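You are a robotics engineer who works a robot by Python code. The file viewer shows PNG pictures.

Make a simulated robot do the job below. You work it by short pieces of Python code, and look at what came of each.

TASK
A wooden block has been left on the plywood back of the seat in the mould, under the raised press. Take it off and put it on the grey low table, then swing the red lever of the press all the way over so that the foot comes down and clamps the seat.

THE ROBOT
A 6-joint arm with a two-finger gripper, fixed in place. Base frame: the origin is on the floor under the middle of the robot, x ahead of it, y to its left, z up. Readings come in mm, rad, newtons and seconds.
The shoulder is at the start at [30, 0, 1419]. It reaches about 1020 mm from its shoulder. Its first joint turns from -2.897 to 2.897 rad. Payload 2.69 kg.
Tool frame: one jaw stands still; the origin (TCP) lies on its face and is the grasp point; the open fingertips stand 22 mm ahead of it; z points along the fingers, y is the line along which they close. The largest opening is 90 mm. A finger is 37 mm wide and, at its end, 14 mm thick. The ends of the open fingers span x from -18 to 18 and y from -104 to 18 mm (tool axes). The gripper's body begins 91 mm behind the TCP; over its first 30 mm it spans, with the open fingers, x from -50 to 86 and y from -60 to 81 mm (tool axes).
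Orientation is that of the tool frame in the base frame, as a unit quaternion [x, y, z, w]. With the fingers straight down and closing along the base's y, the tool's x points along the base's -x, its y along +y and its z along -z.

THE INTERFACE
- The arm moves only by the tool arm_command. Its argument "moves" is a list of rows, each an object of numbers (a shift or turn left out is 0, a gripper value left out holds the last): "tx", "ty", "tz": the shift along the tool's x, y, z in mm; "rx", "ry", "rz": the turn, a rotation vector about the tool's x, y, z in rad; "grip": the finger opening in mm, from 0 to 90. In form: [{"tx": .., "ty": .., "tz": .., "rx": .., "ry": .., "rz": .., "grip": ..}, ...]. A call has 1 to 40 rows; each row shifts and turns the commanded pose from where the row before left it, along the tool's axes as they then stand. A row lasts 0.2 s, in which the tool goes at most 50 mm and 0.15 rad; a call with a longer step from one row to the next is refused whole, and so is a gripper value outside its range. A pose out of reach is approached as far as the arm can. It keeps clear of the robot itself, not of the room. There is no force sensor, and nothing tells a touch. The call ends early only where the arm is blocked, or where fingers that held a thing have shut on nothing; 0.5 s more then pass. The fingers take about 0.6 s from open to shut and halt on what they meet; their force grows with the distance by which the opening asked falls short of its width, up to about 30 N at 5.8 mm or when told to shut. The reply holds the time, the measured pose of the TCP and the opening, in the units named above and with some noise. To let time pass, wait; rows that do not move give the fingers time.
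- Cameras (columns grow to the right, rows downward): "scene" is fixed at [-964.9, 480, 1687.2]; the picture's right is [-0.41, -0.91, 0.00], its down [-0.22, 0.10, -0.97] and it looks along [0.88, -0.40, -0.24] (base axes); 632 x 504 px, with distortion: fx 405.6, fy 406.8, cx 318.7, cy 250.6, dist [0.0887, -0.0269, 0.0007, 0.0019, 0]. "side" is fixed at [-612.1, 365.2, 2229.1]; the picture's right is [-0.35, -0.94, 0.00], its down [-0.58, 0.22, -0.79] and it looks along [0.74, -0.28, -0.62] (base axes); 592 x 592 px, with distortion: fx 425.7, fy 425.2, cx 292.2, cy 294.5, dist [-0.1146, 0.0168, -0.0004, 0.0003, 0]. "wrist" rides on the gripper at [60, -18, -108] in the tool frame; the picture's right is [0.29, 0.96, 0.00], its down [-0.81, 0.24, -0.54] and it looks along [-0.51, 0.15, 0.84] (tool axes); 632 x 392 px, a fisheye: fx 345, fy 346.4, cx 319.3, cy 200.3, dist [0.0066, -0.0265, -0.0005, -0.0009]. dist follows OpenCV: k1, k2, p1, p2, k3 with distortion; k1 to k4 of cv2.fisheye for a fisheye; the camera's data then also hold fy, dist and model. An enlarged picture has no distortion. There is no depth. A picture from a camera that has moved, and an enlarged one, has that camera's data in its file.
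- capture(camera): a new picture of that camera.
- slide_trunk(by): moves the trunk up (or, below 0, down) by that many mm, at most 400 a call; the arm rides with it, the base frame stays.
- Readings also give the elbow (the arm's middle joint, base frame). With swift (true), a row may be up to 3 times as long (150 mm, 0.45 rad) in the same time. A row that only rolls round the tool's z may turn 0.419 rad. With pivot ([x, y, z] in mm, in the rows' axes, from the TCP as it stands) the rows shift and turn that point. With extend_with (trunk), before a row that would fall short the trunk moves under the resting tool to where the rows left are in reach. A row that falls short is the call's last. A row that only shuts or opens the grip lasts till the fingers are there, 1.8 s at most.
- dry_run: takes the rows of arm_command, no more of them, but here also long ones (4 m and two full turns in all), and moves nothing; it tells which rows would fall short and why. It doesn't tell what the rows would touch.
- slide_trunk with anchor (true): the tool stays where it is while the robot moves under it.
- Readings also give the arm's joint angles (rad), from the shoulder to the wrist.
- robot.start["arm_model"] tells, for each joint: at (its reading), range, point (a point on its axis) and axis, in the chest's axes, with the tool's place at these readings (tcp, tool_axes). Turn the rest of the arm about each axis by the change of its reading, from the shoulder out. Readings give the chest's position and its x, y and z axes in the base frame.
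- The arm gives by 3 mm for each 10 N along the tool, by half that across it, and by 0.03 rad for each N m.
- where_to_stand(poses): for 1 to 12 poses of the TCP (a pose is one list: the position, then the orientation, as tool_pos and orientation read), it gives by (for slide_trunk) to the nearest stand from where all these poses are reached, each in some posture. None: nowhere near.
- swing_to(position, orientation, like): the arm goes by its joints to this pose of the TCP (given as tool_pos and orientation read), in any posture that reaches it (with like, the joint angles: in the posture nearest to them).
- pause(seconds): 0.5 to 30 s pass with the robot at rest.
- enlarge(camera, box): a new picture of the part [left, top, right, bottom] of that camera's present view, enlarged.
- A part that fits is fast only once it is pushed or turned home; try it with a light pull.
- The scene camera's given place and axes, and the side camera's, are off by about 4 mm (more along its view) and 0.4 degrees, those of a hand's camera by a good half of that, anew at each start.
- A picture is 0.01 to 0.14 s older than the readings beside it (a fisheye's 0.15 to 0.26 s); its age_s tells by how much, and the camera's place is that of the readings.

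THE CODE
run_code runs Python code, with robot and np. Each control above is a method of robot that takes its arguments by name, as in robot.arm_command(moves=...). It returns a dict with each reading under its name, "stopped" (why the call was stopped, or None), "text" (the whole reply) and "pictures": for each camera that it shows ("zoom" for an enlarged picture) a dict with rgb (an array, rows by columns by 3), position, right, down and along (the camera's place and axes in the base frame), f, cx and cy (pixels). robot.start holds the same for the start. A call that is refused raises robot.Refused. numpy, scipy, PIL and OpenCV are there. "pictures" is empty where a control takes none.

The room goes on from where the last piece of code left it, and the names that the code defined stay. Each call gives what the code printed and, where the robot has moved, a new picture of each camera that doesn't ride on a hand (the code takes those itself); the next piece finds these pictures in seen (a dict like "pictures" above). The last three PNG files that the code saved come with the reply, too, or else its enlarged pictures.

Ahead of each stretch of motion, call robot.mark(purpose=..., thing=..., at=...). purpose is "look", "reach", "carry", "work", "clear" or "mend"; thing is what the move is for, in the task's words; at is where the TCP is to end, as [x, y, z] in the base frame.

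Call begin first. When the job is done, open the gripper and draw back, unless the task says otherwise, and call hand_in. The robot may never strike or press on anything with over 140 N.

Request:
begin()

```text
The code runs in /workdir/runs/start0.
clock: 0.0
tool_pos: [197.7, 311.4, 1773.4]
orientation: [0.0, 1.0, 0.0, 0.0]
gripper_width: 89.9
joint angles: [-1.079, -0.038, 0.0, 1.199, 0.0, 1.981, 1.079]
elbow: [42.1, 18.7, 1823.8]
trunk travel left (down, up): [-487.0, 53.0]
chest position: [2.0, 0.8, 1418.0]
chest axes: [[1.0, -0.0002, -0.0007], [0.0002, 1.0, -0.0007], [0.0007, 0.0007, 1.0]]
at 0 s; pictures: scene, side
```

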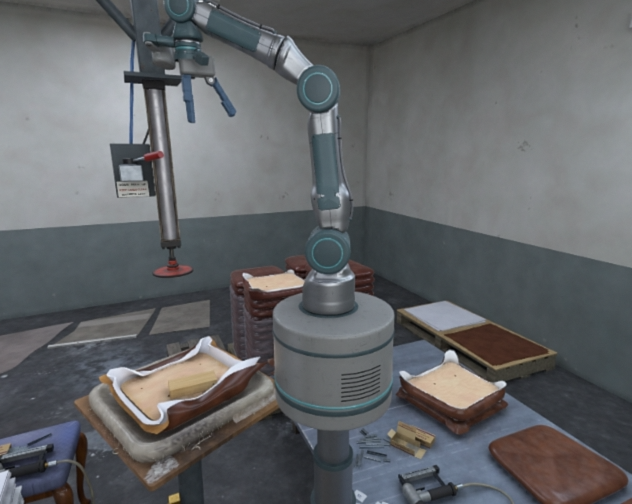

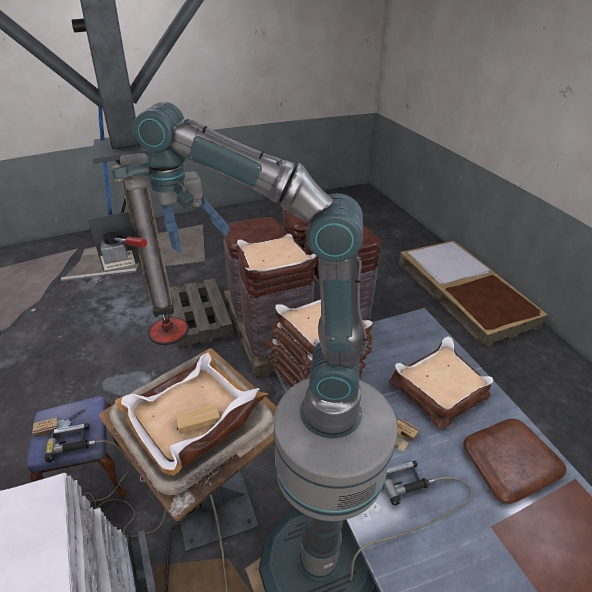

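```python
import json
from PIL import Image
print({k:(v if k!='pictures' else list(v)) for k,v in robot.start.items()})
for k,p in robot.start['pictures'].items():
    print(k,{a:(b if a!='rgb' else b.shape) for a,b in p.items()})
def save(p,name):
    Image.fromarray(np.asarray(p['rgb']).astype(np.uint8)).save(name)
Z={}
def zoom(cam,box,name):
    r=robot.enlarge(camera=cam,box=box)
    p=r['pictures']['zoom']; Z[name]=p; save(p,name+'.png')
    print(name,{a:(b if a!='rgb' else b.shape) for a,b in p.items()})
    return p
zoom('scene',[70,310,290,500],'sc_seat');
zoom('side',[90,335,290,535],'sd_seat');
zoom('scene',[100,125,190,215],'sc_lever');
```

```text
{'stopped': None, 'text': 'clock: 0.0\ntool_pos: [197.7, 311.4, 1773.4]\norientation: [0.0, 1.0, 0.0, 0.0]\ngripper_width: 89.9\njoint angles: [-1.079, -0.038, 0.0, 1.199, 0.0, 1.981, 1.079]\nelbow: [42.1, 18.7, 1823.8]\ntrunk travel left (down, up): [-487.0, 53.0]\nchest position: [2.0, 0.8, 1418.0]\nchest axes: [[1.0, -0.0002, -0.0007], [0.0002, 1.0, -0.0007], [0.0007, 0.0007, 1.0]]', 'clock': 0.0, 'tool_pos': [197.7, 311.4, 1773.4], 'orientation': [0.0, 1.0, 0.0, 0.0], 'gripper_width': 89.9, 'joint angles': [-1.079, -0.038, 0.0, 1.199, 0.0, 1.981, 1.079], 'elbow': [42.1, 18.7, 1823.8], 'trunk travel left (down, up)': [-487.0, 53.0], 'chest position': [2.0, 0.8, 1418.0], 'chest axes': [[1.0, -0.0002, -0.0007], [0.0002, 1.0, -0.0007], [0.0007, 0.0007, 1.0]], 'pictures': ['scene', 'wrist', 'side'], 'arm_model': {'at': [-1.07861, -0.03822, 0.0, 1.19817, -0.00017, 1.98165, 1.07861], 'range': [[-2.86234, 2.86234], [-1.46608, 2.05949], [0.0, 0.0], [0.03491, 2.56563], [-2.86234, 2.86234], [-2.00713, 2.00713], [-3.00197, 3.00197]], 'point': [[29.1, -0.9, -172.5], [29.0, -1.1, 0.6], [26.7, -5.3, 122.2], [40.0, 19.8, 407.5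], [84.4, 102.6, 491.7], [194.6, 308.2, 593.6], [194.7, 308.2, 523.6]], 'axis': [[0.0007, 0.0007, -1.0], [-0.8813, 0.4726, -0.0003], [0.0, 0.0, 0.0], [-0.8813, 0.4726, -0.0003], [0.433, 0.8076, 0.4004], [-0.8812, 0.4727, -0.0005], [0.0009, 0.0007, -1.0]], 'slides': [False, False, False, False, False, False, False], 'tcp': [194.9, 308.4, 355.6], 'tool_axes': [[-1.0, 0.0001, -0.0009], [0.0001, 1.0, 0.0007], [0.0009, 0.0007, -1.0]]}}
scene {'position': array([-964.9,  480. , 1687.2]), 'right': array([-0.4109, -0.9117,  0.    ]), 'down': array([-0.2205,  0.0994, -0.9703]), 'along': array([ 0.8846, -0.3987, -0.2418]), 'f': 405.6, 'cx': 318.7, 'cy': 250.6, 'fy': 406.8, 'dist': array([ 0.0887, -0.0269,  0.0007,  0.0019,  0.    ]), 'model': 'radial', 'age_s': 0.04, 'rgb': (504, 632, 3)}
wrist {'position': array([ 136.4,  292.3, 1881.8]), 'right': array([-0.2879,  0.9577, -0.0013]), 'down': array([0.809 , 0.244 , 0.5347]), 'along': array([ 0.5124,  0.1528, -0.8451]), 'f': 345.0, 'cx': 319.3, 'cy': 200.3, 'fy': 346.4, 'dist': array([ 0.0066, -0.0265, -0.0005, -0.0009]), 'model': 'fisheye', 'age_s': 0.236, 'rgb': (392, 632, 3)}
side {'position': array([-612.1,  365.2, 2229.1]), 'right': array([-0.3505, -0.9366,  0.    ]), 'down': array([-0.5763,  0.2157, -0.7883]), 'along': array([ 0.7383, -0.2762, -0.6154]), 'f': 425.7, 'cx': 292.2, 'cy': 294.5, 'fy': 425.2, 'dist': array([-0.1146,  0.0168, -0.0004,  0.0003,  0.    ]), 'model': 'radial', 'age_s': 0.034, 'rgb': (592, 592, 3)}
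sc_seat {'position': array([-964.9,  480. , 1687.2]), 'right': array([-0.4109, -0.9117,  0.    ]), 'down': array([-0.2205,  0.0994, -0.9703]), 'along': array([ 0.8846, -0.3987, -0.2418]), 'f': 1111.5, 'cx': 686.5, 'cy': -157.7, 'age_s': 0.04, 'rgb': (504, 632, 3)}
sd_seat {'position': array([-612.1,  365.2, 2229.1]), 'right': array([-0.3505, -0.9366,  0.    ]), 'down': array([-0.5763,  0.2157, -0.7883]), 'along': array([ 0.7383, -0.2762, -0.6154]), 'f': 1159.5, 'cx': 593.9, 'cy': -110.6, 'age_s': 0.034, 'rgb': (592, 592, 3)}
sc_lever {'position': array([-964.9,  480. , 1687.2]), 'right': array([-0.4109, -0.9117,  0.    ]), 'down': array([-0.2205,  0.0994, -0.9703]), 'along': array([ 0.8846, -0.3987, -0.2418]), 'f': 2306.5, 'cx': 1286.6, 'cy': 702.4, 'age_s': 0.04, 'rgb': (504, 632, 3)}
at 0 s; pictures: sc_seat.png, sd_seat.png, sc_lever.png
```

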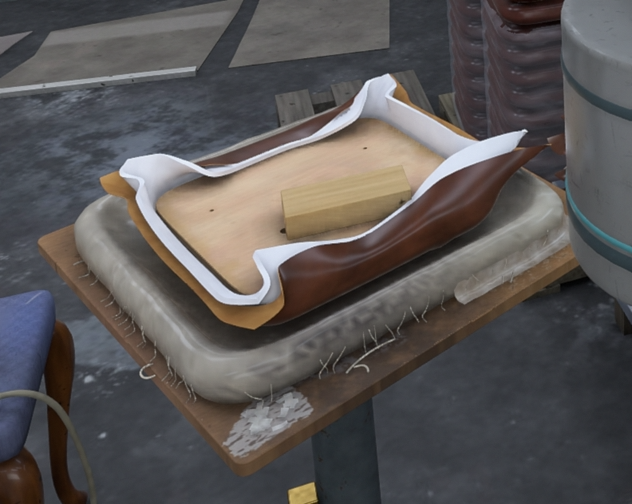

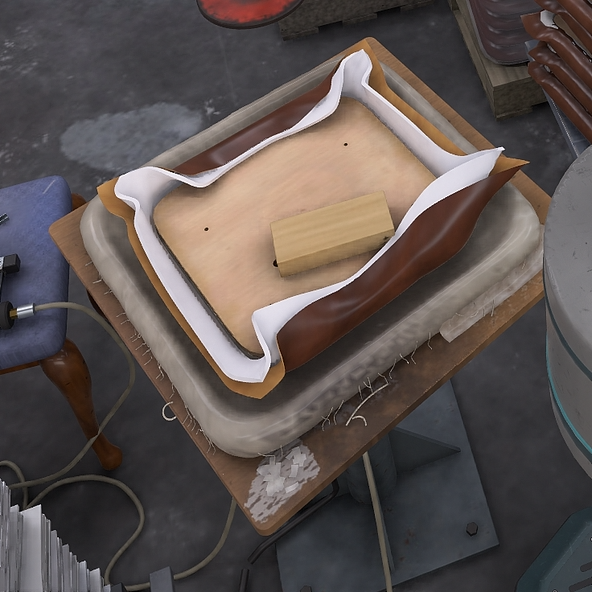

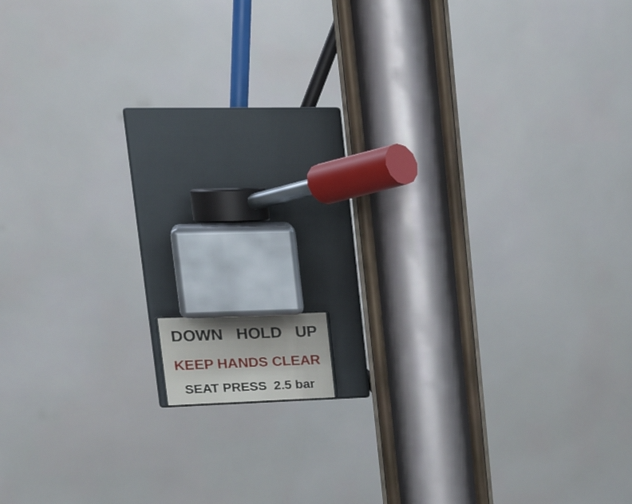

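```python
zoom('side',[80,200,180,300],'sd_lever');
r=robot.capture(camera='wrist'); Z['w0']=r['pictures']['wrist']; save(Z['w0'],'w0.png')
zoom('side',[320,300,592,572],'sd_table');
```

```text
sd_lever {'position': array([-612.1,  365.2, 2229.1]), 'right': array([-0.3505, -0.9366,  0.    ]), 'down': array([-0.5763,  0.2157, -0.7883]), 'along': array([ 0.7383, -0.2762, -0.6154]), 'f': 2360.2, 'cx': 1219.3, 'cy': 551.6, 'age_s': 0.034, 'rgb': (592, 592, 3)}
sd_table {'position': array([-612.1,  365.2, 2229.1]), 'right': array([-0.3505, -0.9366,  0.    ]), 'down': array([-0.5763,  0.2157, -0.7883]), 'along': array([ 0.7383, -0.2762, -0.6154]), 'f': 814.8, 'cx': -53.3, 'cy': -8.6, 'age_s': 0.034, 'rgb': (592, 592, 3)}
at 0 s; pictures: sd_lever.png, w0.png, sd_table.png
```

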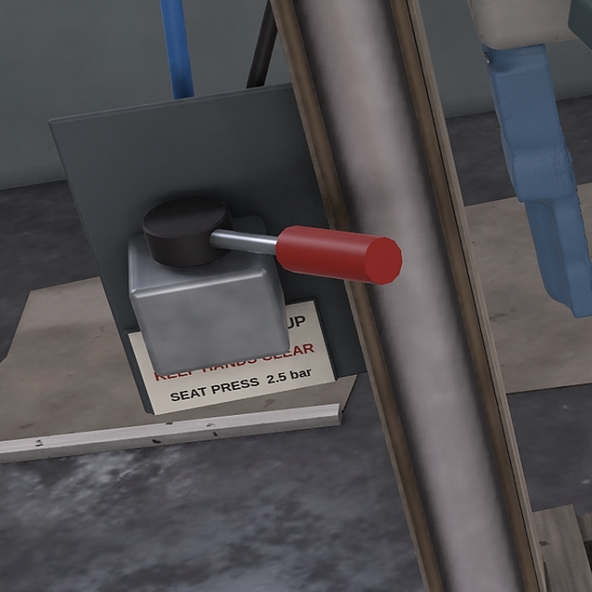

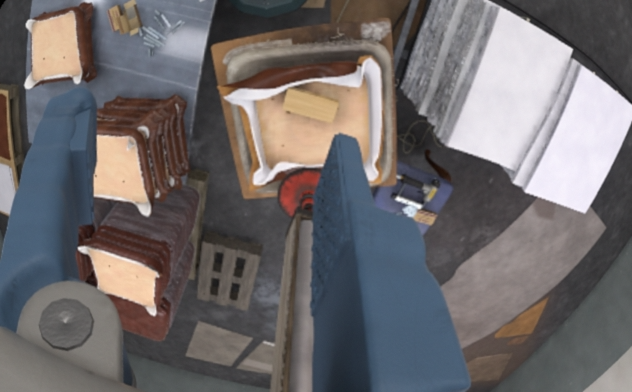

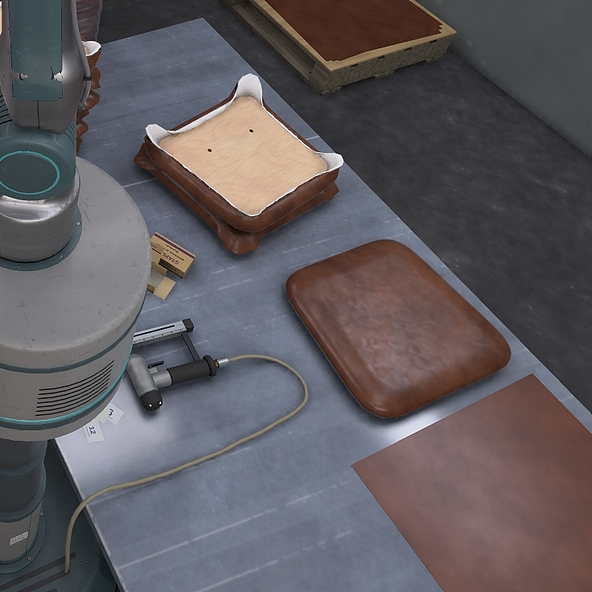

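```python
import cv2
from scipy.spatial.transform import Rotation as Rot
def ray(p,uv):
    u,v=uv
    fy=p.get('fy',p['f']); m=p.get('model')
    K=np.array([[p['f'],0,p['cx']],[0,fy,p['cy']],[0,0,1.]])
    pt=np.array([[[u,v]]],float)
    if m=='fisheye': x,y=cv2.fisheye.undistortPoints(pt,K,np.array(p['dist'],float)).ravel()
    elif m=='radial': x,y=cv2.undistortPoints(pt,K,np.array(p['dist'],float)).ravel()
    else: x,y=(u-p['cx'])/p['f'],(v-p['cy'])/fy
    d=x*np.array(p['right'])+y*np.array(p['down'])+np.array(p['along'])
    return np.array(p['position'],float),d/np.linalg.norm(d)
def proj(p,P):
    P=np.atleast_2d(np.array(P,float))-p['position']
    C=np.stack([P@p['right'],P@p['down'],P@p['along']],1)
    fy=p.get('fy',p['f']); m=p.get('model')
    K=np.array([[p['f'],0,p['cx']],[0,fy,p['cy']],[0,0,1.]])
    if m=='fisheye': o=cv2.fisheye.projectPoints(C[None],np.zeros(3),np.zeros(3),K,np.array(p['dist'],float))[0]
    else: o=cv2.projectPoints(C,np.zeros(3),np.zeros(3),K,np.array(p['dist'],float) if m else None)[0]
    return o.reshape(-1,2)
def tri(*obs):
    A=np.zeros((3,3));b=np.zeros(3);rs=[]
    for p,uv in obs:
        p=Z[p] if isinstance(p,str) else p
        o,d=ray(p,uv);M=np.eye(3)-np.outer(d,d);A+=M;b+=M@o;rs.append((o,M))
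    X=np.linalg.solve(A,b)
    return X.round(1),[round(float(np.linalg.norm(M@(X-o))),1) for o,M in rs]
def onz(p,uv,z):
    p=Z[p] if isinstance(p,str) else p
    o,d=ray(p,uv);return (o+d*(z-o[2])/d[2]).round(1)
zoom('scene',[145,350,240,426],'sc_blk');
zoom('side',[150,370,248,468],'sd_blk');
zoom('wrist',[255,65,365,140],'w_blk');
```

```text
sc_blk {'position': array([-964.9,  480. , 1687.2]), 'right': array([-0.4109, -0.9117,  0.    ]), 'down': array([-0.2205,  0.0994, -0.9703]), 'along': array([ 0.8846, -0.3987, -0.2418]), 'f': 2747.2, 'cx': 1156.7, 'cy': -659.1, 'age_s': 0.04, 'rgb': (504, 632, 3)}
sd_blk {'position': array([-612.1,  365.2, 2229.1]), 'right': array([-0.3505, -0.9366,  0.    ]), 'down': array([-0.5763,  0.2157, -0.7883]), 'along': array([ 0.7383, -0.2762, -0.6154]), 'f': 2429.8, 'cx': 842.7, 'cy': -434.0, 'age_s': 0.034, 'rgb': (592, 592, 3)}
w_blk {'position': array([ 136.4,  292.3, 1881.8]), 'right': array([-0.2879,  0.9577, -0.0013]), 'down': array([0.809 , 0.244 , 0.5347]), 'along': array([ 0.5124,  0.1528, -0.8451]), 'f': 1863.7, 'cx': 370.3, 'cy': 868.3, 'age_s': 0.236, 'rgb': (632, 632, 3)}
at 0 s; pictures: sc_blk.png, sd_blk.png, w_blk.png
```

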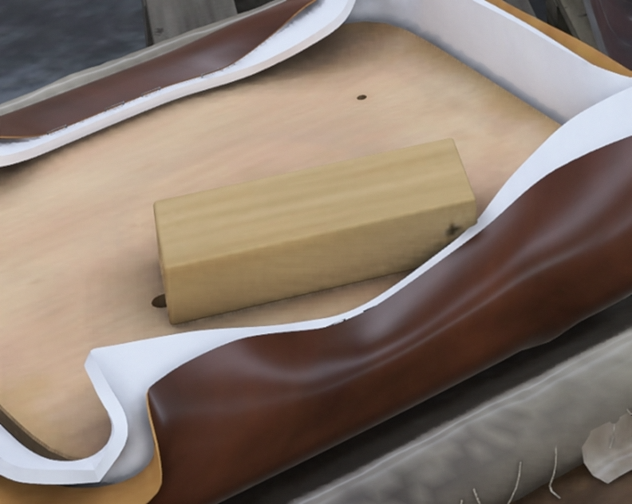

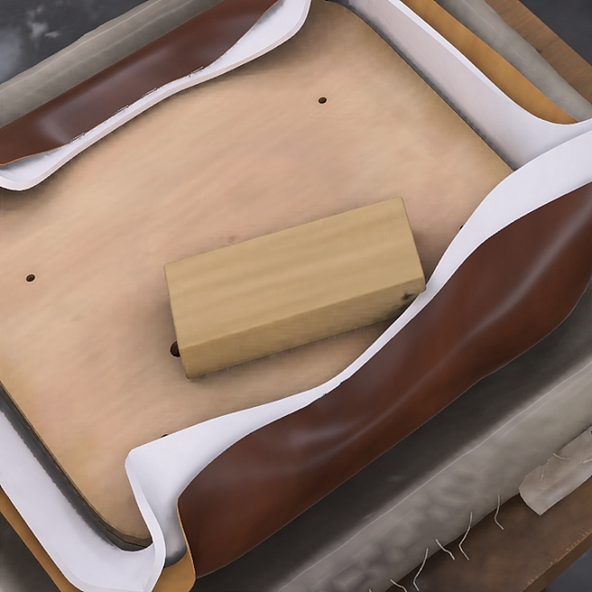

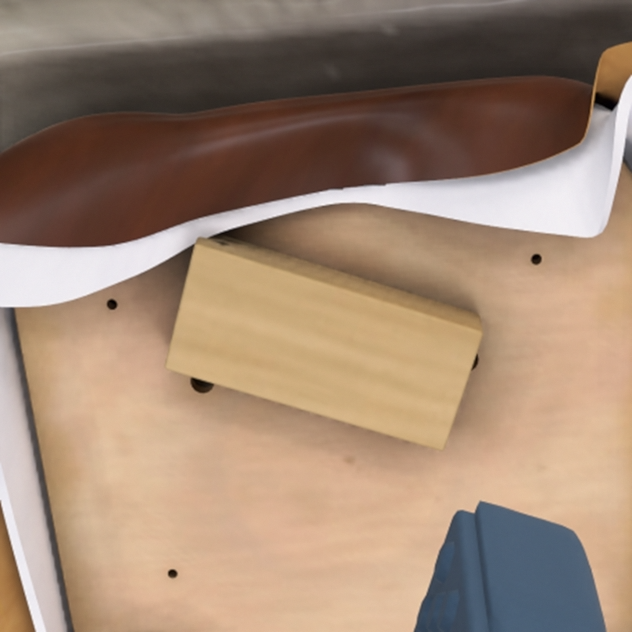

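```python
cs={'A':[(155,202),(164,264),(443,449)],'B':[(452,138),(401,196),(166,368)],'C':[(476,199),(424,277),(197,240)],'D':[(165,267),(181,348),(483,331)],
'hole':[(361.5,97.5),(322,100),(172.5,573.5)]}
for k,(a,b,c) in cs.items():
    print(k,tri(('sc_blk',a),('sd_blk',b),('w_blk',c)),tri(('sc_blk',a),('sd_blk',b)))
print('Dbot',tri(('sc_blk',(171,324)),('sd_blk',(188,379))))
print('flap mid',tri(('sc_blk',(345,318)),('sd_blk',(325,393)),('w_blk',(370,185))))
print('flap corner',tri(('sc_blk',(90,351)),('sd_blk',(130,450)),('w_blk',(600,236))))
print('lever tip',tri(('sc_lever',(401,164)),('sd_lever',(383.5,260))))
print('lever red base',tri(('sc_lever',(316,185.5)),('sd_lever',(287,247))))
print('rod base',tri(('sc_lever',(253,200)),('sd_lever',(215,238))))
print('hub top',tri(('sc_lever',(229.5,190)),('sd_lever',(186.5,216))))
print('plate TL',tri(('sc_lever',(123,108)),('sd_lever',(49,121))))
print('plate BL',tri(('sc_lever',(160,407)),('sd_lever',(146,413))))
print('label BR',tri(('sc_lever',(335,397)),('sd_lever',(335,380))))
print('label TR',tri(('sc_lever',(327,312)),('sd_lever',(313,300))))
print('box front TL',tri(('sc_lever',(175,229)),('sd_lever',(133,292))))
print('box front TR',tri(('sc_lever',(293,228)),('sd_lever',(268,271))))
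zoom('scene',[130,215,215,285],'sc_foot');
zoom('side',[125,280,210,365],'sd_foot');
zoom('scene',[90,0,250,130],'sc_top');
```

```text
A (array([467.1, 434.1, 876.9]), [6.2, 7.4, 1.8]) (array([458. , 434.6, 883.9]), [6.4, 6.4])
B (array([466.5, 275.6, 877.5]), [5.9, 7.3, 2.2]) (array([455.7, 277.4, 885.6]), [6.0, 6.0])
C (array([395.5, 275.6, 878.7]), [5.8, 7.2, 2.0]) (array([386.4, 277.3, 886. ]), [6.0, 6.0])
D (array([397.9, 434.1, 877.8]), [5.4, 6.4, 1.6]) (array([389.5, 434.4, 884.7]), [5.5, 5.5])
hole (array([598.3, 308. , 842.5]), [6.2, 8.1, 2.6]) (array([585.9, 309.8, 851.3]), [6.5, 6.5])
Dbot (array([388.8, 434.9, 852. ]), [6.1, 6.1])
flap mid (array([347.4, 353.9, 856.8]), [6.8, 6.4, 1.6])
flap corner (array([332.6, 475. , 880.9]), [5.9, 5.4, 1.3])
lever tip (array([ 396.9,  393.5, 1668.7]), [2.9, 2.9])
lever red base (array([ 446.4,  435.5, 1656.8]), [3.1, 3.1])
rod base (array([ 482.6,  468.1, 1648.5]), [3.5, 3.5])
hub top (array([ 499.6,  479.5, 1653.7]), [3.4, 3.4])
plate TL (array([ 530.6,  529.4, 1698.7]), [3.1, 3.1])
plate BL (array([ 530.3,  529.4, 1530.3]), [4.0, 4.0])
label BR (array([ 524.8,  434.9, 1532.2]), [4.1, 4.1])
label TR (array([ 523.5,  434.7, 1582.4]), [4.1, 4.1])
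box front TL (array([ 471. ,  509.3, 1633.7]), [3.5, 3.5])
box front TR (array([ 470. ,  448.7, 1633. ]), [3.0, 3.0])
sc_foot {'position': array([-964.9,  480. , 1687.2]), 'right': array([-0.4109, -0.9117,  0.    ]), 'down': array([-0.2205,  0.0994, -0.9703]), 'along': array([ 0.8846, -0.3987, -0.2418]), 'f': 2946.9, 'cx': 1366.1, 'cy': 256.6, 'age_s': 0.04, 'rgb': (504, 632, 3)}
sd_foot {'position': array([-612.1,  365.2, 2229.1]), 'right': array([-0.3505, -0.9366,  0.    ]), 'down': array([-0.5763,  0.2157, -0.7883]), 'along': array([ 0.7383, -0.2762, -0.6154]), 'f': 2852.5, 'cx': 1145.5, 'cy': 103.5, 'age_s': 0.034, 'rgb': (592, 592, 3)}
sc_top {'position': array([-964.9,  480. , 1687.2]), 'right': array([-0.4109, -0.9117,  0.    ]), 'down': array([-0.2205,  0.0994, -0.9703]), 'along': array([ 0.8846, -0.3987, -0.2418]), 'f': 1625.7, 'cx': 896.8, 'cy': 973.7, 'age_s': 0.04, 'rgb': (504, 632, 3)}
at 0 s; pictures: sc_foot.png, sd_foot.png, sc_top.png
```

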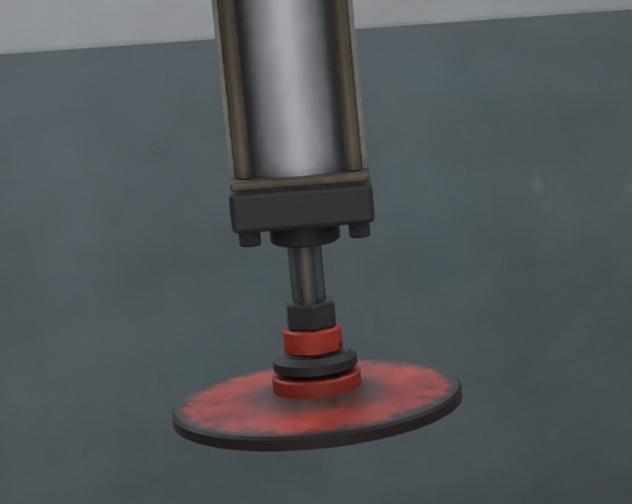

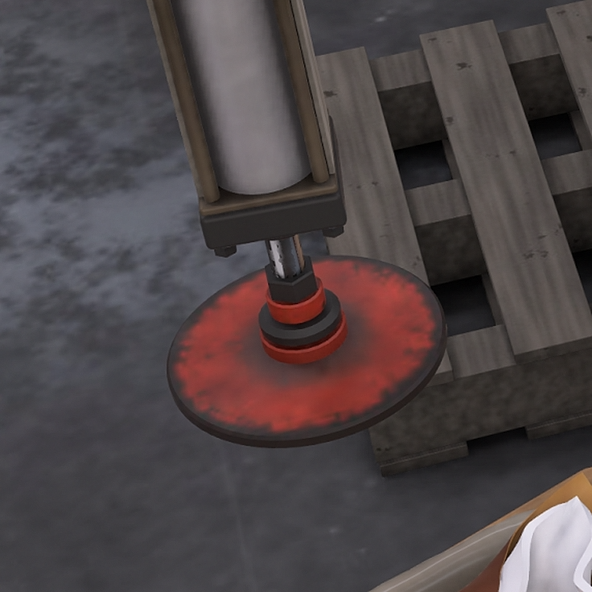

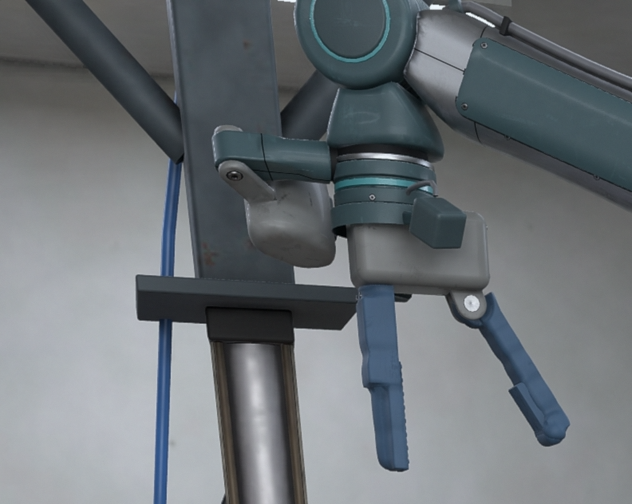

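```python
print('foot',tri(('sc_foot',(317,400)),('sd_foot',(307,347))))
print('cyl base L',tri(('sc_foot',(230,197)),('sd_foot',(201,220))))
print('cyl base R',tri(('sc_foot',(371,187)),('sd_foot',(340,197))))
zoom('wrist',[20,0,240,150],'w_table');
zoom('scene',[290,330,520,504],'sc_table');
zoom('side',[70,90,250,270],'sd_top');
```

```text
foot (array([ 494. ,  385.3, 1274.7]), [4.5, 4.5])
cyl base L (array([ 471.7,  416.7, 1383.3]), [4.3, 4.3])
cyl base R (array([ 465.7,  354.8, 1383.5]), [4.4, 4.4])
w_table {'position': array([ 136.4,  292.3, 1881.8]), 'right': array([-0.2879,  0.9577, -0.0013]), 'down': array([0.809 , 0.244 , 0.5347]), 'along': array([ 0.5124,  0.1528, -0.8451]), 'f': 485.1, 'cx': 746.0, 'cy': 600.6, 'age_s': 0.236, 'rgb': (632, 632, 3)}
sc_table {'position': array([-964.9,  480. , 1687.2]), 'right': array([-0.4109, -0.9117,  0.    ]), 'down': array([-0.2205,  0.0994, -0.9703]), 'along': array([ 0.8846, -0.3987, -0.2418]), 'f': 1139.7, 'cx': 80.3, 'cy': -191.4, 'age_s': 0.04, 'rgb': (504, 632, 3)}
sd_top {'position': array([-612.1,  365.2, 2229.1]), 'right': array([-0.3505, -0.9366,  0.    ]), 'down': array([-0.5763,  0.2157, -0.7883]), 'along': array([ 0.7383, -0.2762, -0.6154]), 'f': 1297.7, 'cx': 720.6, 'cy': 665.0, 'age_s': 0.034, 'rgb': (592, 592, 3)}
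at 0 s; pictures: w_table.png, sc_table.png, sd_top.png
```

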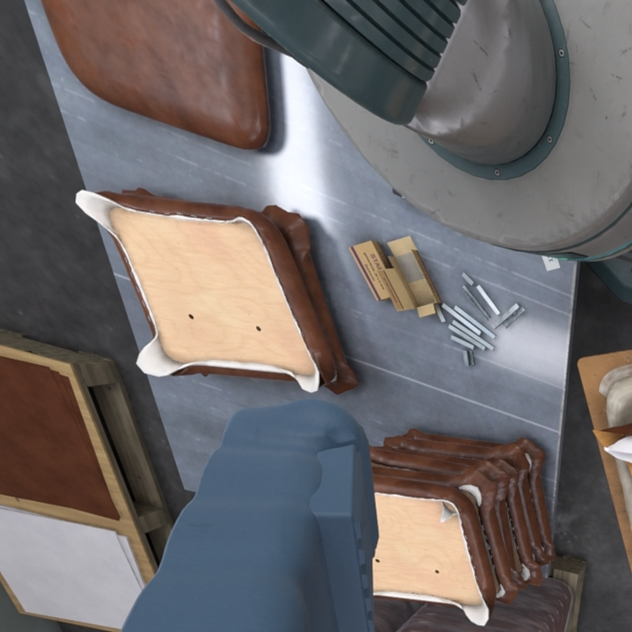

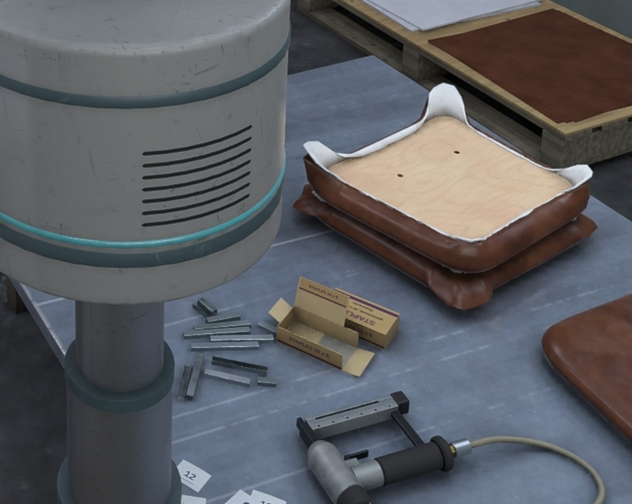

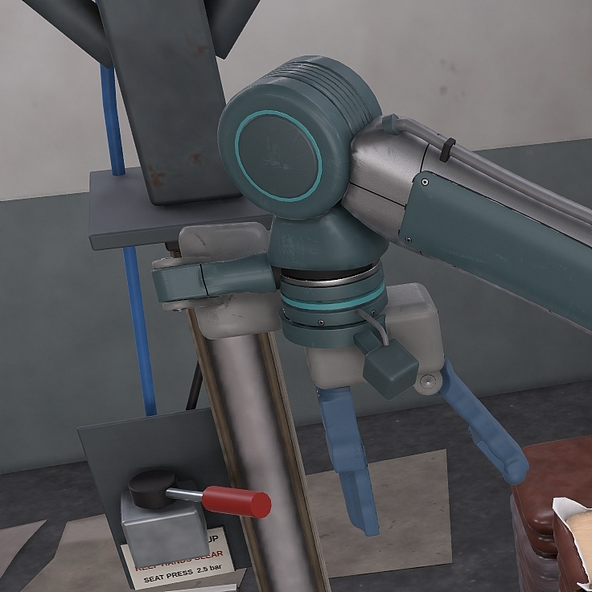

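```python
print('hole1',tri(('sc_table',(401,175)),('sd_table',(209,150)),('w_table',(258.5,328.5))))
print('hole2',tri(('sc_table',(457,152)),('sd_table',(251,130.5)),('w_table',(191,316))))
print('table far corner',tri(('sc_table',(371,55)),('sd_table',(201,17))))
print('box flap',tri(('sc_table',(375,354)),('w_table',(386,243))))
print('box flap2',tri(('sc_table',(359,376)),('w_table',(411,236))))
print('staple',tri(('sc_table',(266,381)),('w_table',(467,279))))
print('staple2',tri(('sc_table',(227,376)),('w_table',(488,299))))
print('board corner',tri(('sc_seat',(241,465)),('sd_seat',(257,533))))
print('board corner L',tri(('sc_seat',(38,241)),('sd_seat',(49,228))))
print('top plate L',tri(('sc_top',(137,291)),('sd_top',(89,236))))
print('side thing bolt',tri(('sc_top',(234,174)),('sd_top',(176,307))))
print('hinge',tri(('sc_top',(471,302)),('sd_top',(428,383))))
print('fixed tip',tri(('sc_top',(397,470)),('sd_top',(370,535))))
print('moving tip',tri(('sc_top',(553,443)),('sd_top',(517,483))))
```

```text
hole1 (array([ 560.2, -868.9,  476.7]), [10.7, 10.8, 3.5])
hole2 (array([  578.1, -1022.7,   478.7]), [10.2, 10.3, 3.3])
table far corner (array([ 1133.7, -1254.4,   394.8]), [10.5, 10.5])
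box flap (array([ 294.7, -615.3,  364.5]), [3.2, 3.2])
box flap2 (array([ 260.6, -554. ,  368.8]), [5.5, 5.5])
staple (array([ 315. , -417.8,  366.7]), [2.5, 2.5])
staple2 (array([ 344.4, -362.9,  372.2]), [3.1, 3.1])
board corner (array([ 98.4, 514.5, 787.5]), [9.0, 9.0])
board corner L (array([645.8, 747. , 779.9]), [6.9, 6.9])
top plate L (array([ 443.8,  466. , 1887.6]), [3.4, 3.4])
side thing bolt (array([ 191.6,  406.9, 1922.4]), [2.5, 2.5])
hinge (array([ 180.1,  269.4, 1855.5]), [1.8, 1.8])
fixed tip (array([ 182.7,  323.3, 1750. ]), [2.0, 2.0])
moving tip (array([ 182.9,  219. , 1769.7]), [1.1, 1.1])
at 0 s; pictures: none, as the robot has not moved
```

```python
import io,contextlib
with contextlib.redirect_stdout(io.StringIO()):
    zoom('scene',[280,212,380,292],'sc_sh');zoom('scene',[268,48,368,128],'sc_el');zoom('scene',[130,0,230,80],'sc_wr')
    zoom('side',[285,340,385,440],'sd_sh');zoom('side',[285,190,385,290],'sd_el');zoom('side',[105,85,205,185],'sd_wr')
W=Image.new('RGB',(632*3,504+592))
for i,n in enumerate(['sh','el','wr']):
    W.paste(Image.open('sc_%s.png'%n),(632*i,0));W.paste(Image.open('sd_%s.png'%n),(632*i,504))
import os
for n in ['sh','el','wr']:
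    os.remove('sc_%s.png'%n);os.remove('sd_%s.png'%n)
W.save('caps.png')
```

```text
at 0 s; pictures: caps.png
```

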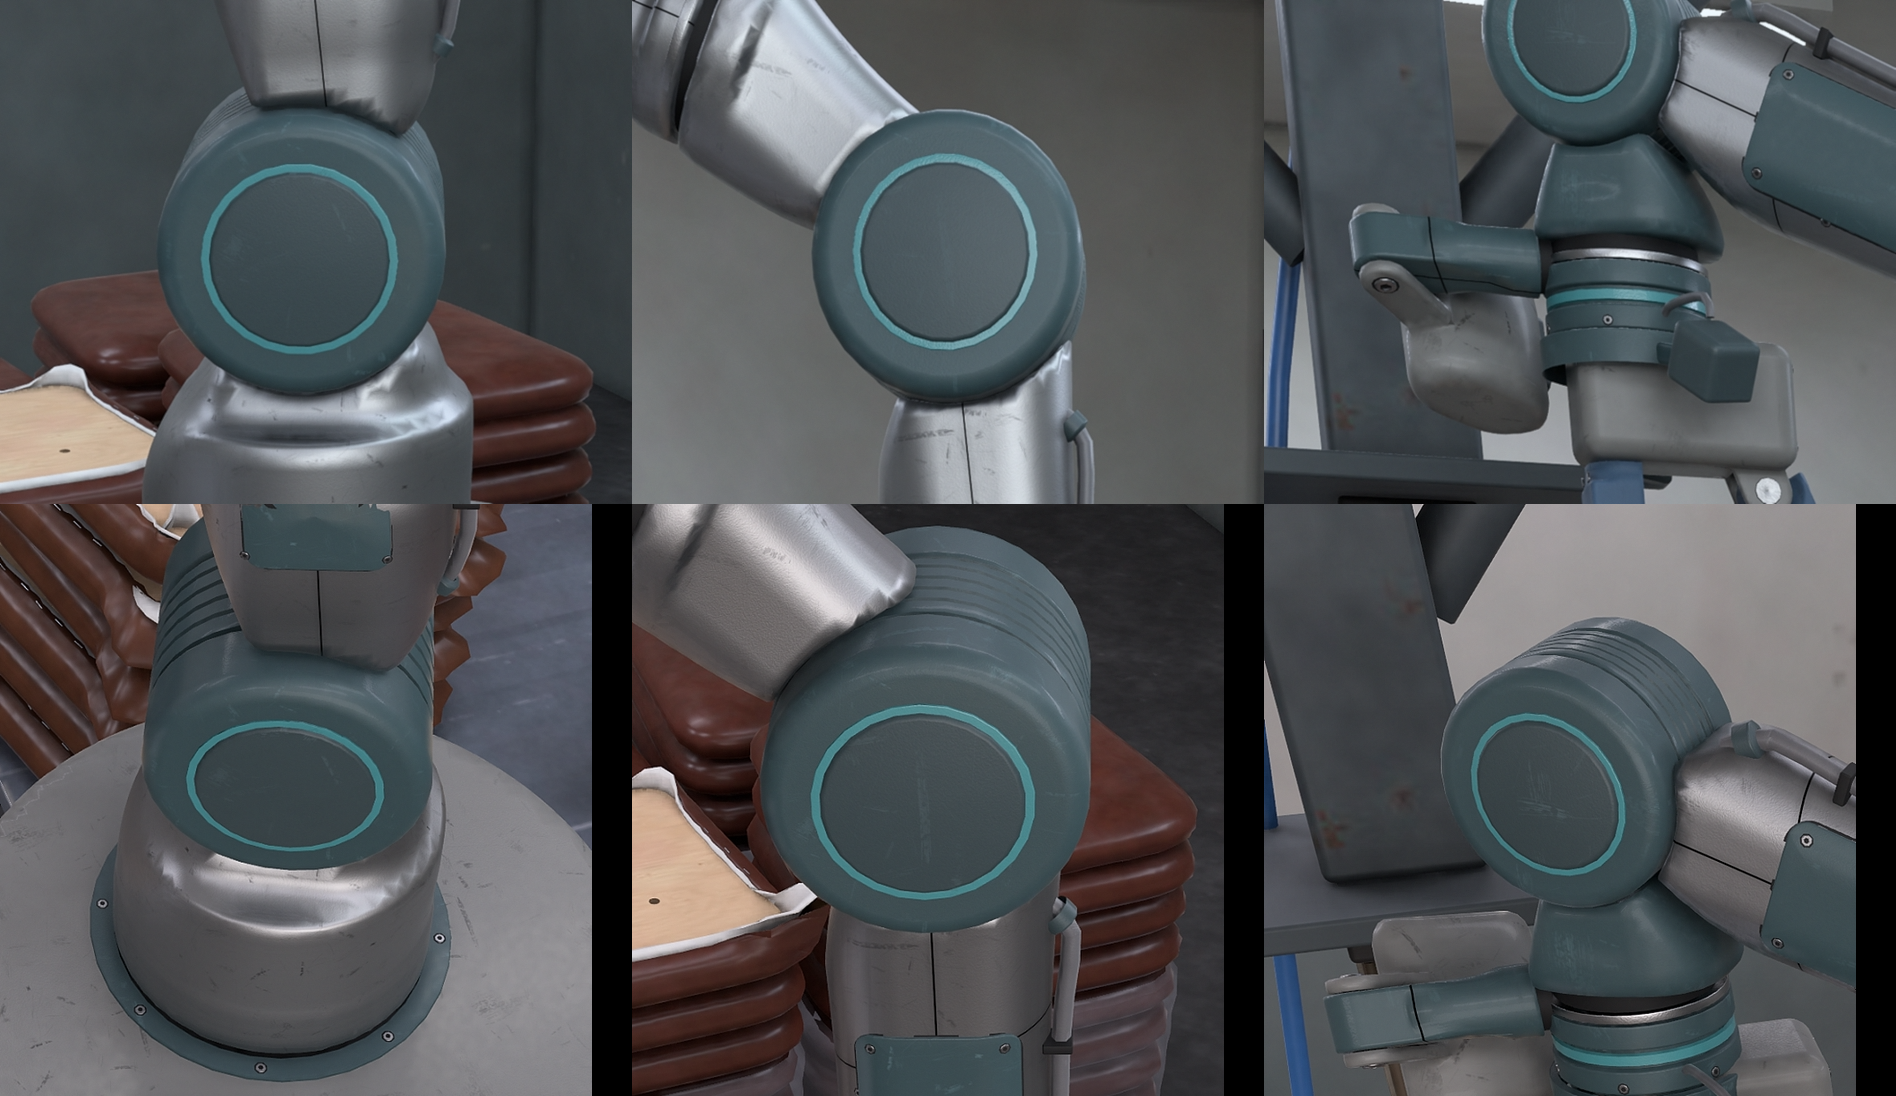

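```python
from scipy.optimize import least_squares
AM=robot.start['arm_model']
CH0=np.array(robot.start['chest position']);CA=np.array(robot.start['chest axes']).T
def fk(q,chz=None):
    ch=CH0.copy()
    if chz is not None: ch[2]=chz
    R=np.eye(3);t=np.zeros(3);pts=[];axs=[]
    for i in range(7):
        a=np.array(AM['axis'][i]);p=np.array(AM['point'][i])
        pts.append(ch+CA@(R@p+t));axs.append(CA@R@a)
        if np.linalg.norm(a)<.5: continue
        Ri=Rot.from_rotvec(a/np.linalg.norm(a)*(q[i]-AM['at'][i])).as_matrix()
        t=R@(p-Ri@p)+t;R=R@Ri
    return ch+CA@(R@np.array(AM['tcp'])+t),CA@R@np.array(AM['tool_axes']).T,np.array(pts),np.array(axs)
q0=np.array(robot.start['joint angles'])
P,R,pts,axs=fk(q0);print(P,pts.round(1))
OBS={}
for k,(a,b,c) in cs.items(): OBS[k]=[('sc_blk',a),('sd_blk',b),('w_blk',c)]
OBS.update({
'Dbot':[('sc_blk',(171,324)),('sd_blk',(188,379))],
'tip':[('sc_lever',(401,164)),('sd_lever',(383.5,260))],
'rodbase':[('sc_lever',(253,200)),('sd_lever',(215,238))],
'hubtop':[('sc_lever',(229.5,190)),('sd_lever',(186.5,216))],
'pTL':[('sc_lever',(123,108)),('sd_lever',(49,121))],
'pBL':[('sc_lever',(160,407)),('sd_lever',(146,413))],
'lBR':[('sc_lever',(335,397)),('sd_lever',(335,380))],
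'lTR':[('sc_lever',(327,312)),('sd_lever',(313,300))],
'foot':[('sc_foot',(317,400)),('sd_foot',(307,347))],
'hole1':[('sc_table',(401,175)),('sd_table',(209,150)),('w_table',(258.5,328.5))],
'hole2':[('sc_table',(457,152)),('sd_table',(251,130.5)),('w_table',(191,316))],
'tcorner':[('sc_table',(371,55)),('sd_table',(201,17))],
'staple':[('sc_table',(266,381)),('w_table',(467,279))],
'staple2':[('sc_table',(227,376)),('w_table',(488,299))],
'flap':[('sc_table',(375,354)),('w_table',(386,243))],
'hinge':[('sc_top',(471,302)),('sd_top',(428,383))],
'sh':[('sc_sh',(300,259)),('sd_sh',(285.5,282))],
'el':[('sc_el',(313,251)),('sd_el',(291,297.5))],
'wr':[('sc_wr',(310,33)),('sd_wr',(284,289.5))]})
LINES={'sh':(pts[1],axs[1]),'el':(pts[3],axs[3]),'wr':(pts[5],axs[5])}
def camof(n): return {'sc':0,'sd':1}.get(n[:2],2)
def corr(p,x):
    M=np.stack([p['right'],p['down'],p['along']],1)
    M2=M@Rot.from_rotvec(x[3:6]).as_matrix()
    o=dict(p);o['position']=p['position']+M@x[:3];o['right'],o['down'],o['along']=M2.T
    return o
def ba():
    global CX,PT
    names=list(OBS);X0=np.array([tri(*OBS[k])[0] for k in names])
    loc={}
    for k in names:
        for n,uv in OBS[k]:
            p=Z[n];M=np.stack([p['right'],p['down'],p['along']],1);o,d=ray(p,uv);loc[k,n]=(o,M,np.linalg.solve(M,d))
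    def f(x):
        c=x[:18].reshape(3,6);X=x[18:].reshape(-1,3);r=[]
        Rs=[Rot.from_rotvec(ci[3:]).as_matrix() for ci in c]
        for i,s in enumerate([1,1,.6]): r+=list(c[i]/(s*np.array([3,3,5,.005,.005,.005])))
        for k,Xk in zip(names,X):
            for n,uv in OBS[k]:
                i=camof(n);o,M,dl=loc[k,n]
                v=Rs[i].T@(M.T@(Xk-o)-c[i,:3]);L=np.linalg.norm(v)
                r+=list((v/L-dl)/np.hypot(1.2/Z[n]['f'],0.5/L))
            if k in LINES:
                o,a=LINES[k];v=Xk-o;r+=list((v-a*(v@a))/2.)
        return np.array(r)
    s=least_squares(f,np.r_[np.zeros(18),X0.ravel()],x_scale='jac')
    CX=s.x[:18].reshape(3,6);PT=dict(zip(names,s.x[18:].reshape(-1,3)))
    sd=np.sqrt(np.diag(np.linalg.inv(s.jac.T@s.jac)))[18:].reshape(-1,3)
    print('cost',s.cost);print(CX.round(4))
    for k,e in zip(names,sd): print(k,PT[k].round(1),e.round(1))
np.set_printoptions(suppress=True,linewidth=150)
ba()
def C(n): return corr(Z[n],CX[camof(n)])
```

```text
[ 197.14656522  309.65901817 1772.8985002 ] [[ 3.1000e+01 -2.0000e-01  1.2455e+03]
 [ 3.1000e+01 -3.0000e-01  1.4186e+03]
 [ 2.8800e+01 -4.4000e+00  1.5402e+03]
 [ 4.2300e+01  2.1000e+01  1.8255e+03]
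 [ 8.6800e+01  1.0390e+02  1.9095e+03]
 [ 1.9710e+02  3.0970e+02  2.0109e+03]
 [ 1.9710e+02  3.0960e+02  1.9409e+03]]
cost 5.360840702574115
[[ 1.2967  0.244  -0.7426 -0.0005 -0.0003  0.0053]
 [ 2.68    0.4036 -0.3137  0.0027  0.0048  0.0018]
 [-0.8561 -1.0105  0.5366  0.0019 -0.001   0.0007]]
A [465.  430.  880.8] [4.4 2.5 4.8]
B [464.8 271.9 880.3] [4.4 2.4 4.8]
C [394.  272.  881.4] [4.1 2.4 4.6]
D [396.2 430.2 881.4] [4.1 2.4 4.7]
hole [595.9 304.  846.1] [5.2 2.6 5.5]
Dbot [396.1 430.6 848.1] [4.9 2.5 5.2]
tip [ 399.4  388.  1669.8] [4.  1.8 1.9]
rodbase [ 485.3  462.6 1649.9] [4.5 1.9 2.1]
hubtop [ 502.3  473.9 1655.2] [4.6 1.9 2.2]
pTL [ 532.8  523.7 1700.5] [4.8 2.  2.2]
pBL [ 533.6  524.  1531.6] [4.7 2.1 2.5]
lBR [ 528.5  429.3 1533. ] [4.7 1.9 2.5]
lTR [ 527.   429.1 1583.5] [4.7 1.9 2.3]
foot [ 499.4  379.9 1274. ] [4.4 2.  3.1]
hole1 [ 560.3 -877.   472.6] [ 8.7  9.8 10.8]
hole2 [  578.8 -1032.2   473.2] [ 9.2 11.2 11.2]
tcorner [ 1166.2 -1291.6   366.8] [21.9 19.7 18.2]
staple [ 311.8 -414.3  368.2] [ 7.1  6.8 10.5]
staple2 [ 341.1 -359.9  374. ] [ 7.2  6.5 10.4]
flap [ 291.5 -611.9  365.2] [ 7.3  8.3 11. ]
hinge [ 181.4  264.  1856.5] [3.7 1.7 1.5]
sh [ -22.4   28.9 1419. ] [2.8 1.9 1.6]
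el [  -1.4   45.6 1826.2] [3.  1.9 1.2]
wr [ 166.1  328.2 2010.8] [3.4 1.7 1.4]
at 0 s; pictures: none, as the robot has not moved
```

```python
def ortho(p,z,xr,yr,s=2.0,step=100):
    xs=np.arange(xr[1],xr[0],-s);ys=np.arange(yr[1],yr[0],-s)
    X,Y=np.meshgrid(xs,ys,indexing='ij')
    uv=proj(p,np.stack([X.ravel(),Y.ravel(),np.full(X.size,z)],1)).reshape(X.shape+(2,)).astype(np.float32)
    im=cv2.remap(np.asarray(p['rgb']).astype(np.uint8),uv[...,0],uv[...,1],cv2.INTER_CUBIC).copy()
    for x in range(int(np.ceil(xr[0]/step)*step),int(xr[1]),step):
        r=int((xr[1]-x)/s);cv2.line(im,(0,r),(im.shape[1],r),(0,255,0),1);cv2.putText(im,str(x),(2,r-2),0,.4,(255,255,0))
    for y in range(int(np.ceil(yr[0]/step)*step),int(yr[1]),step):
        c=int((yr[1]-y)/s);cv2.line(im,(c,0),(c,im.shape[0]),(0,255,0),1);cv2.putText(im,str(y),(c+2,12),0,.4,(255,255,0))
    return im
Z['sc0']=robot.start['pictures']['scene'];Z['sd0']=robot.start['pictures']['side']
a=ortho(C('w_table'),365,(-100,900),(-900,100),1.6);b=ortho(C('sc0'),365,(-100,900),(-900,100),1.6)
Image.fromarray(np.hstack([a,b])).save('o1.png')
a=ortho(C('w0'),780,(0,1000),(-100,900),1.6);b=ortho(C('sd0'),780,(0,1000),(-100,900),1.6)
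Image.fromarray(np.hstack([a,b])).save('o2.png')
def Rdown(yaw): return Rot.from_euler('z',yaw,degrees=True).as_matrix()@np.diag([-1.,1,-1])
def quat(R): return Rot.from_matrix(R).as_quat().tolist()
for pp in ([520,-330,395],[450,-250,395],[540,-400,395]):
    print(robot.where_to_stand(poses=[[392,351,872]+quat(Rdown(90)),pp+quat(Rdown(90))])['text'])
```

```text
by: -400.0
by: -400.0
by: None
at 0 s; pictures: scene, side, o1.png, o2.png
```

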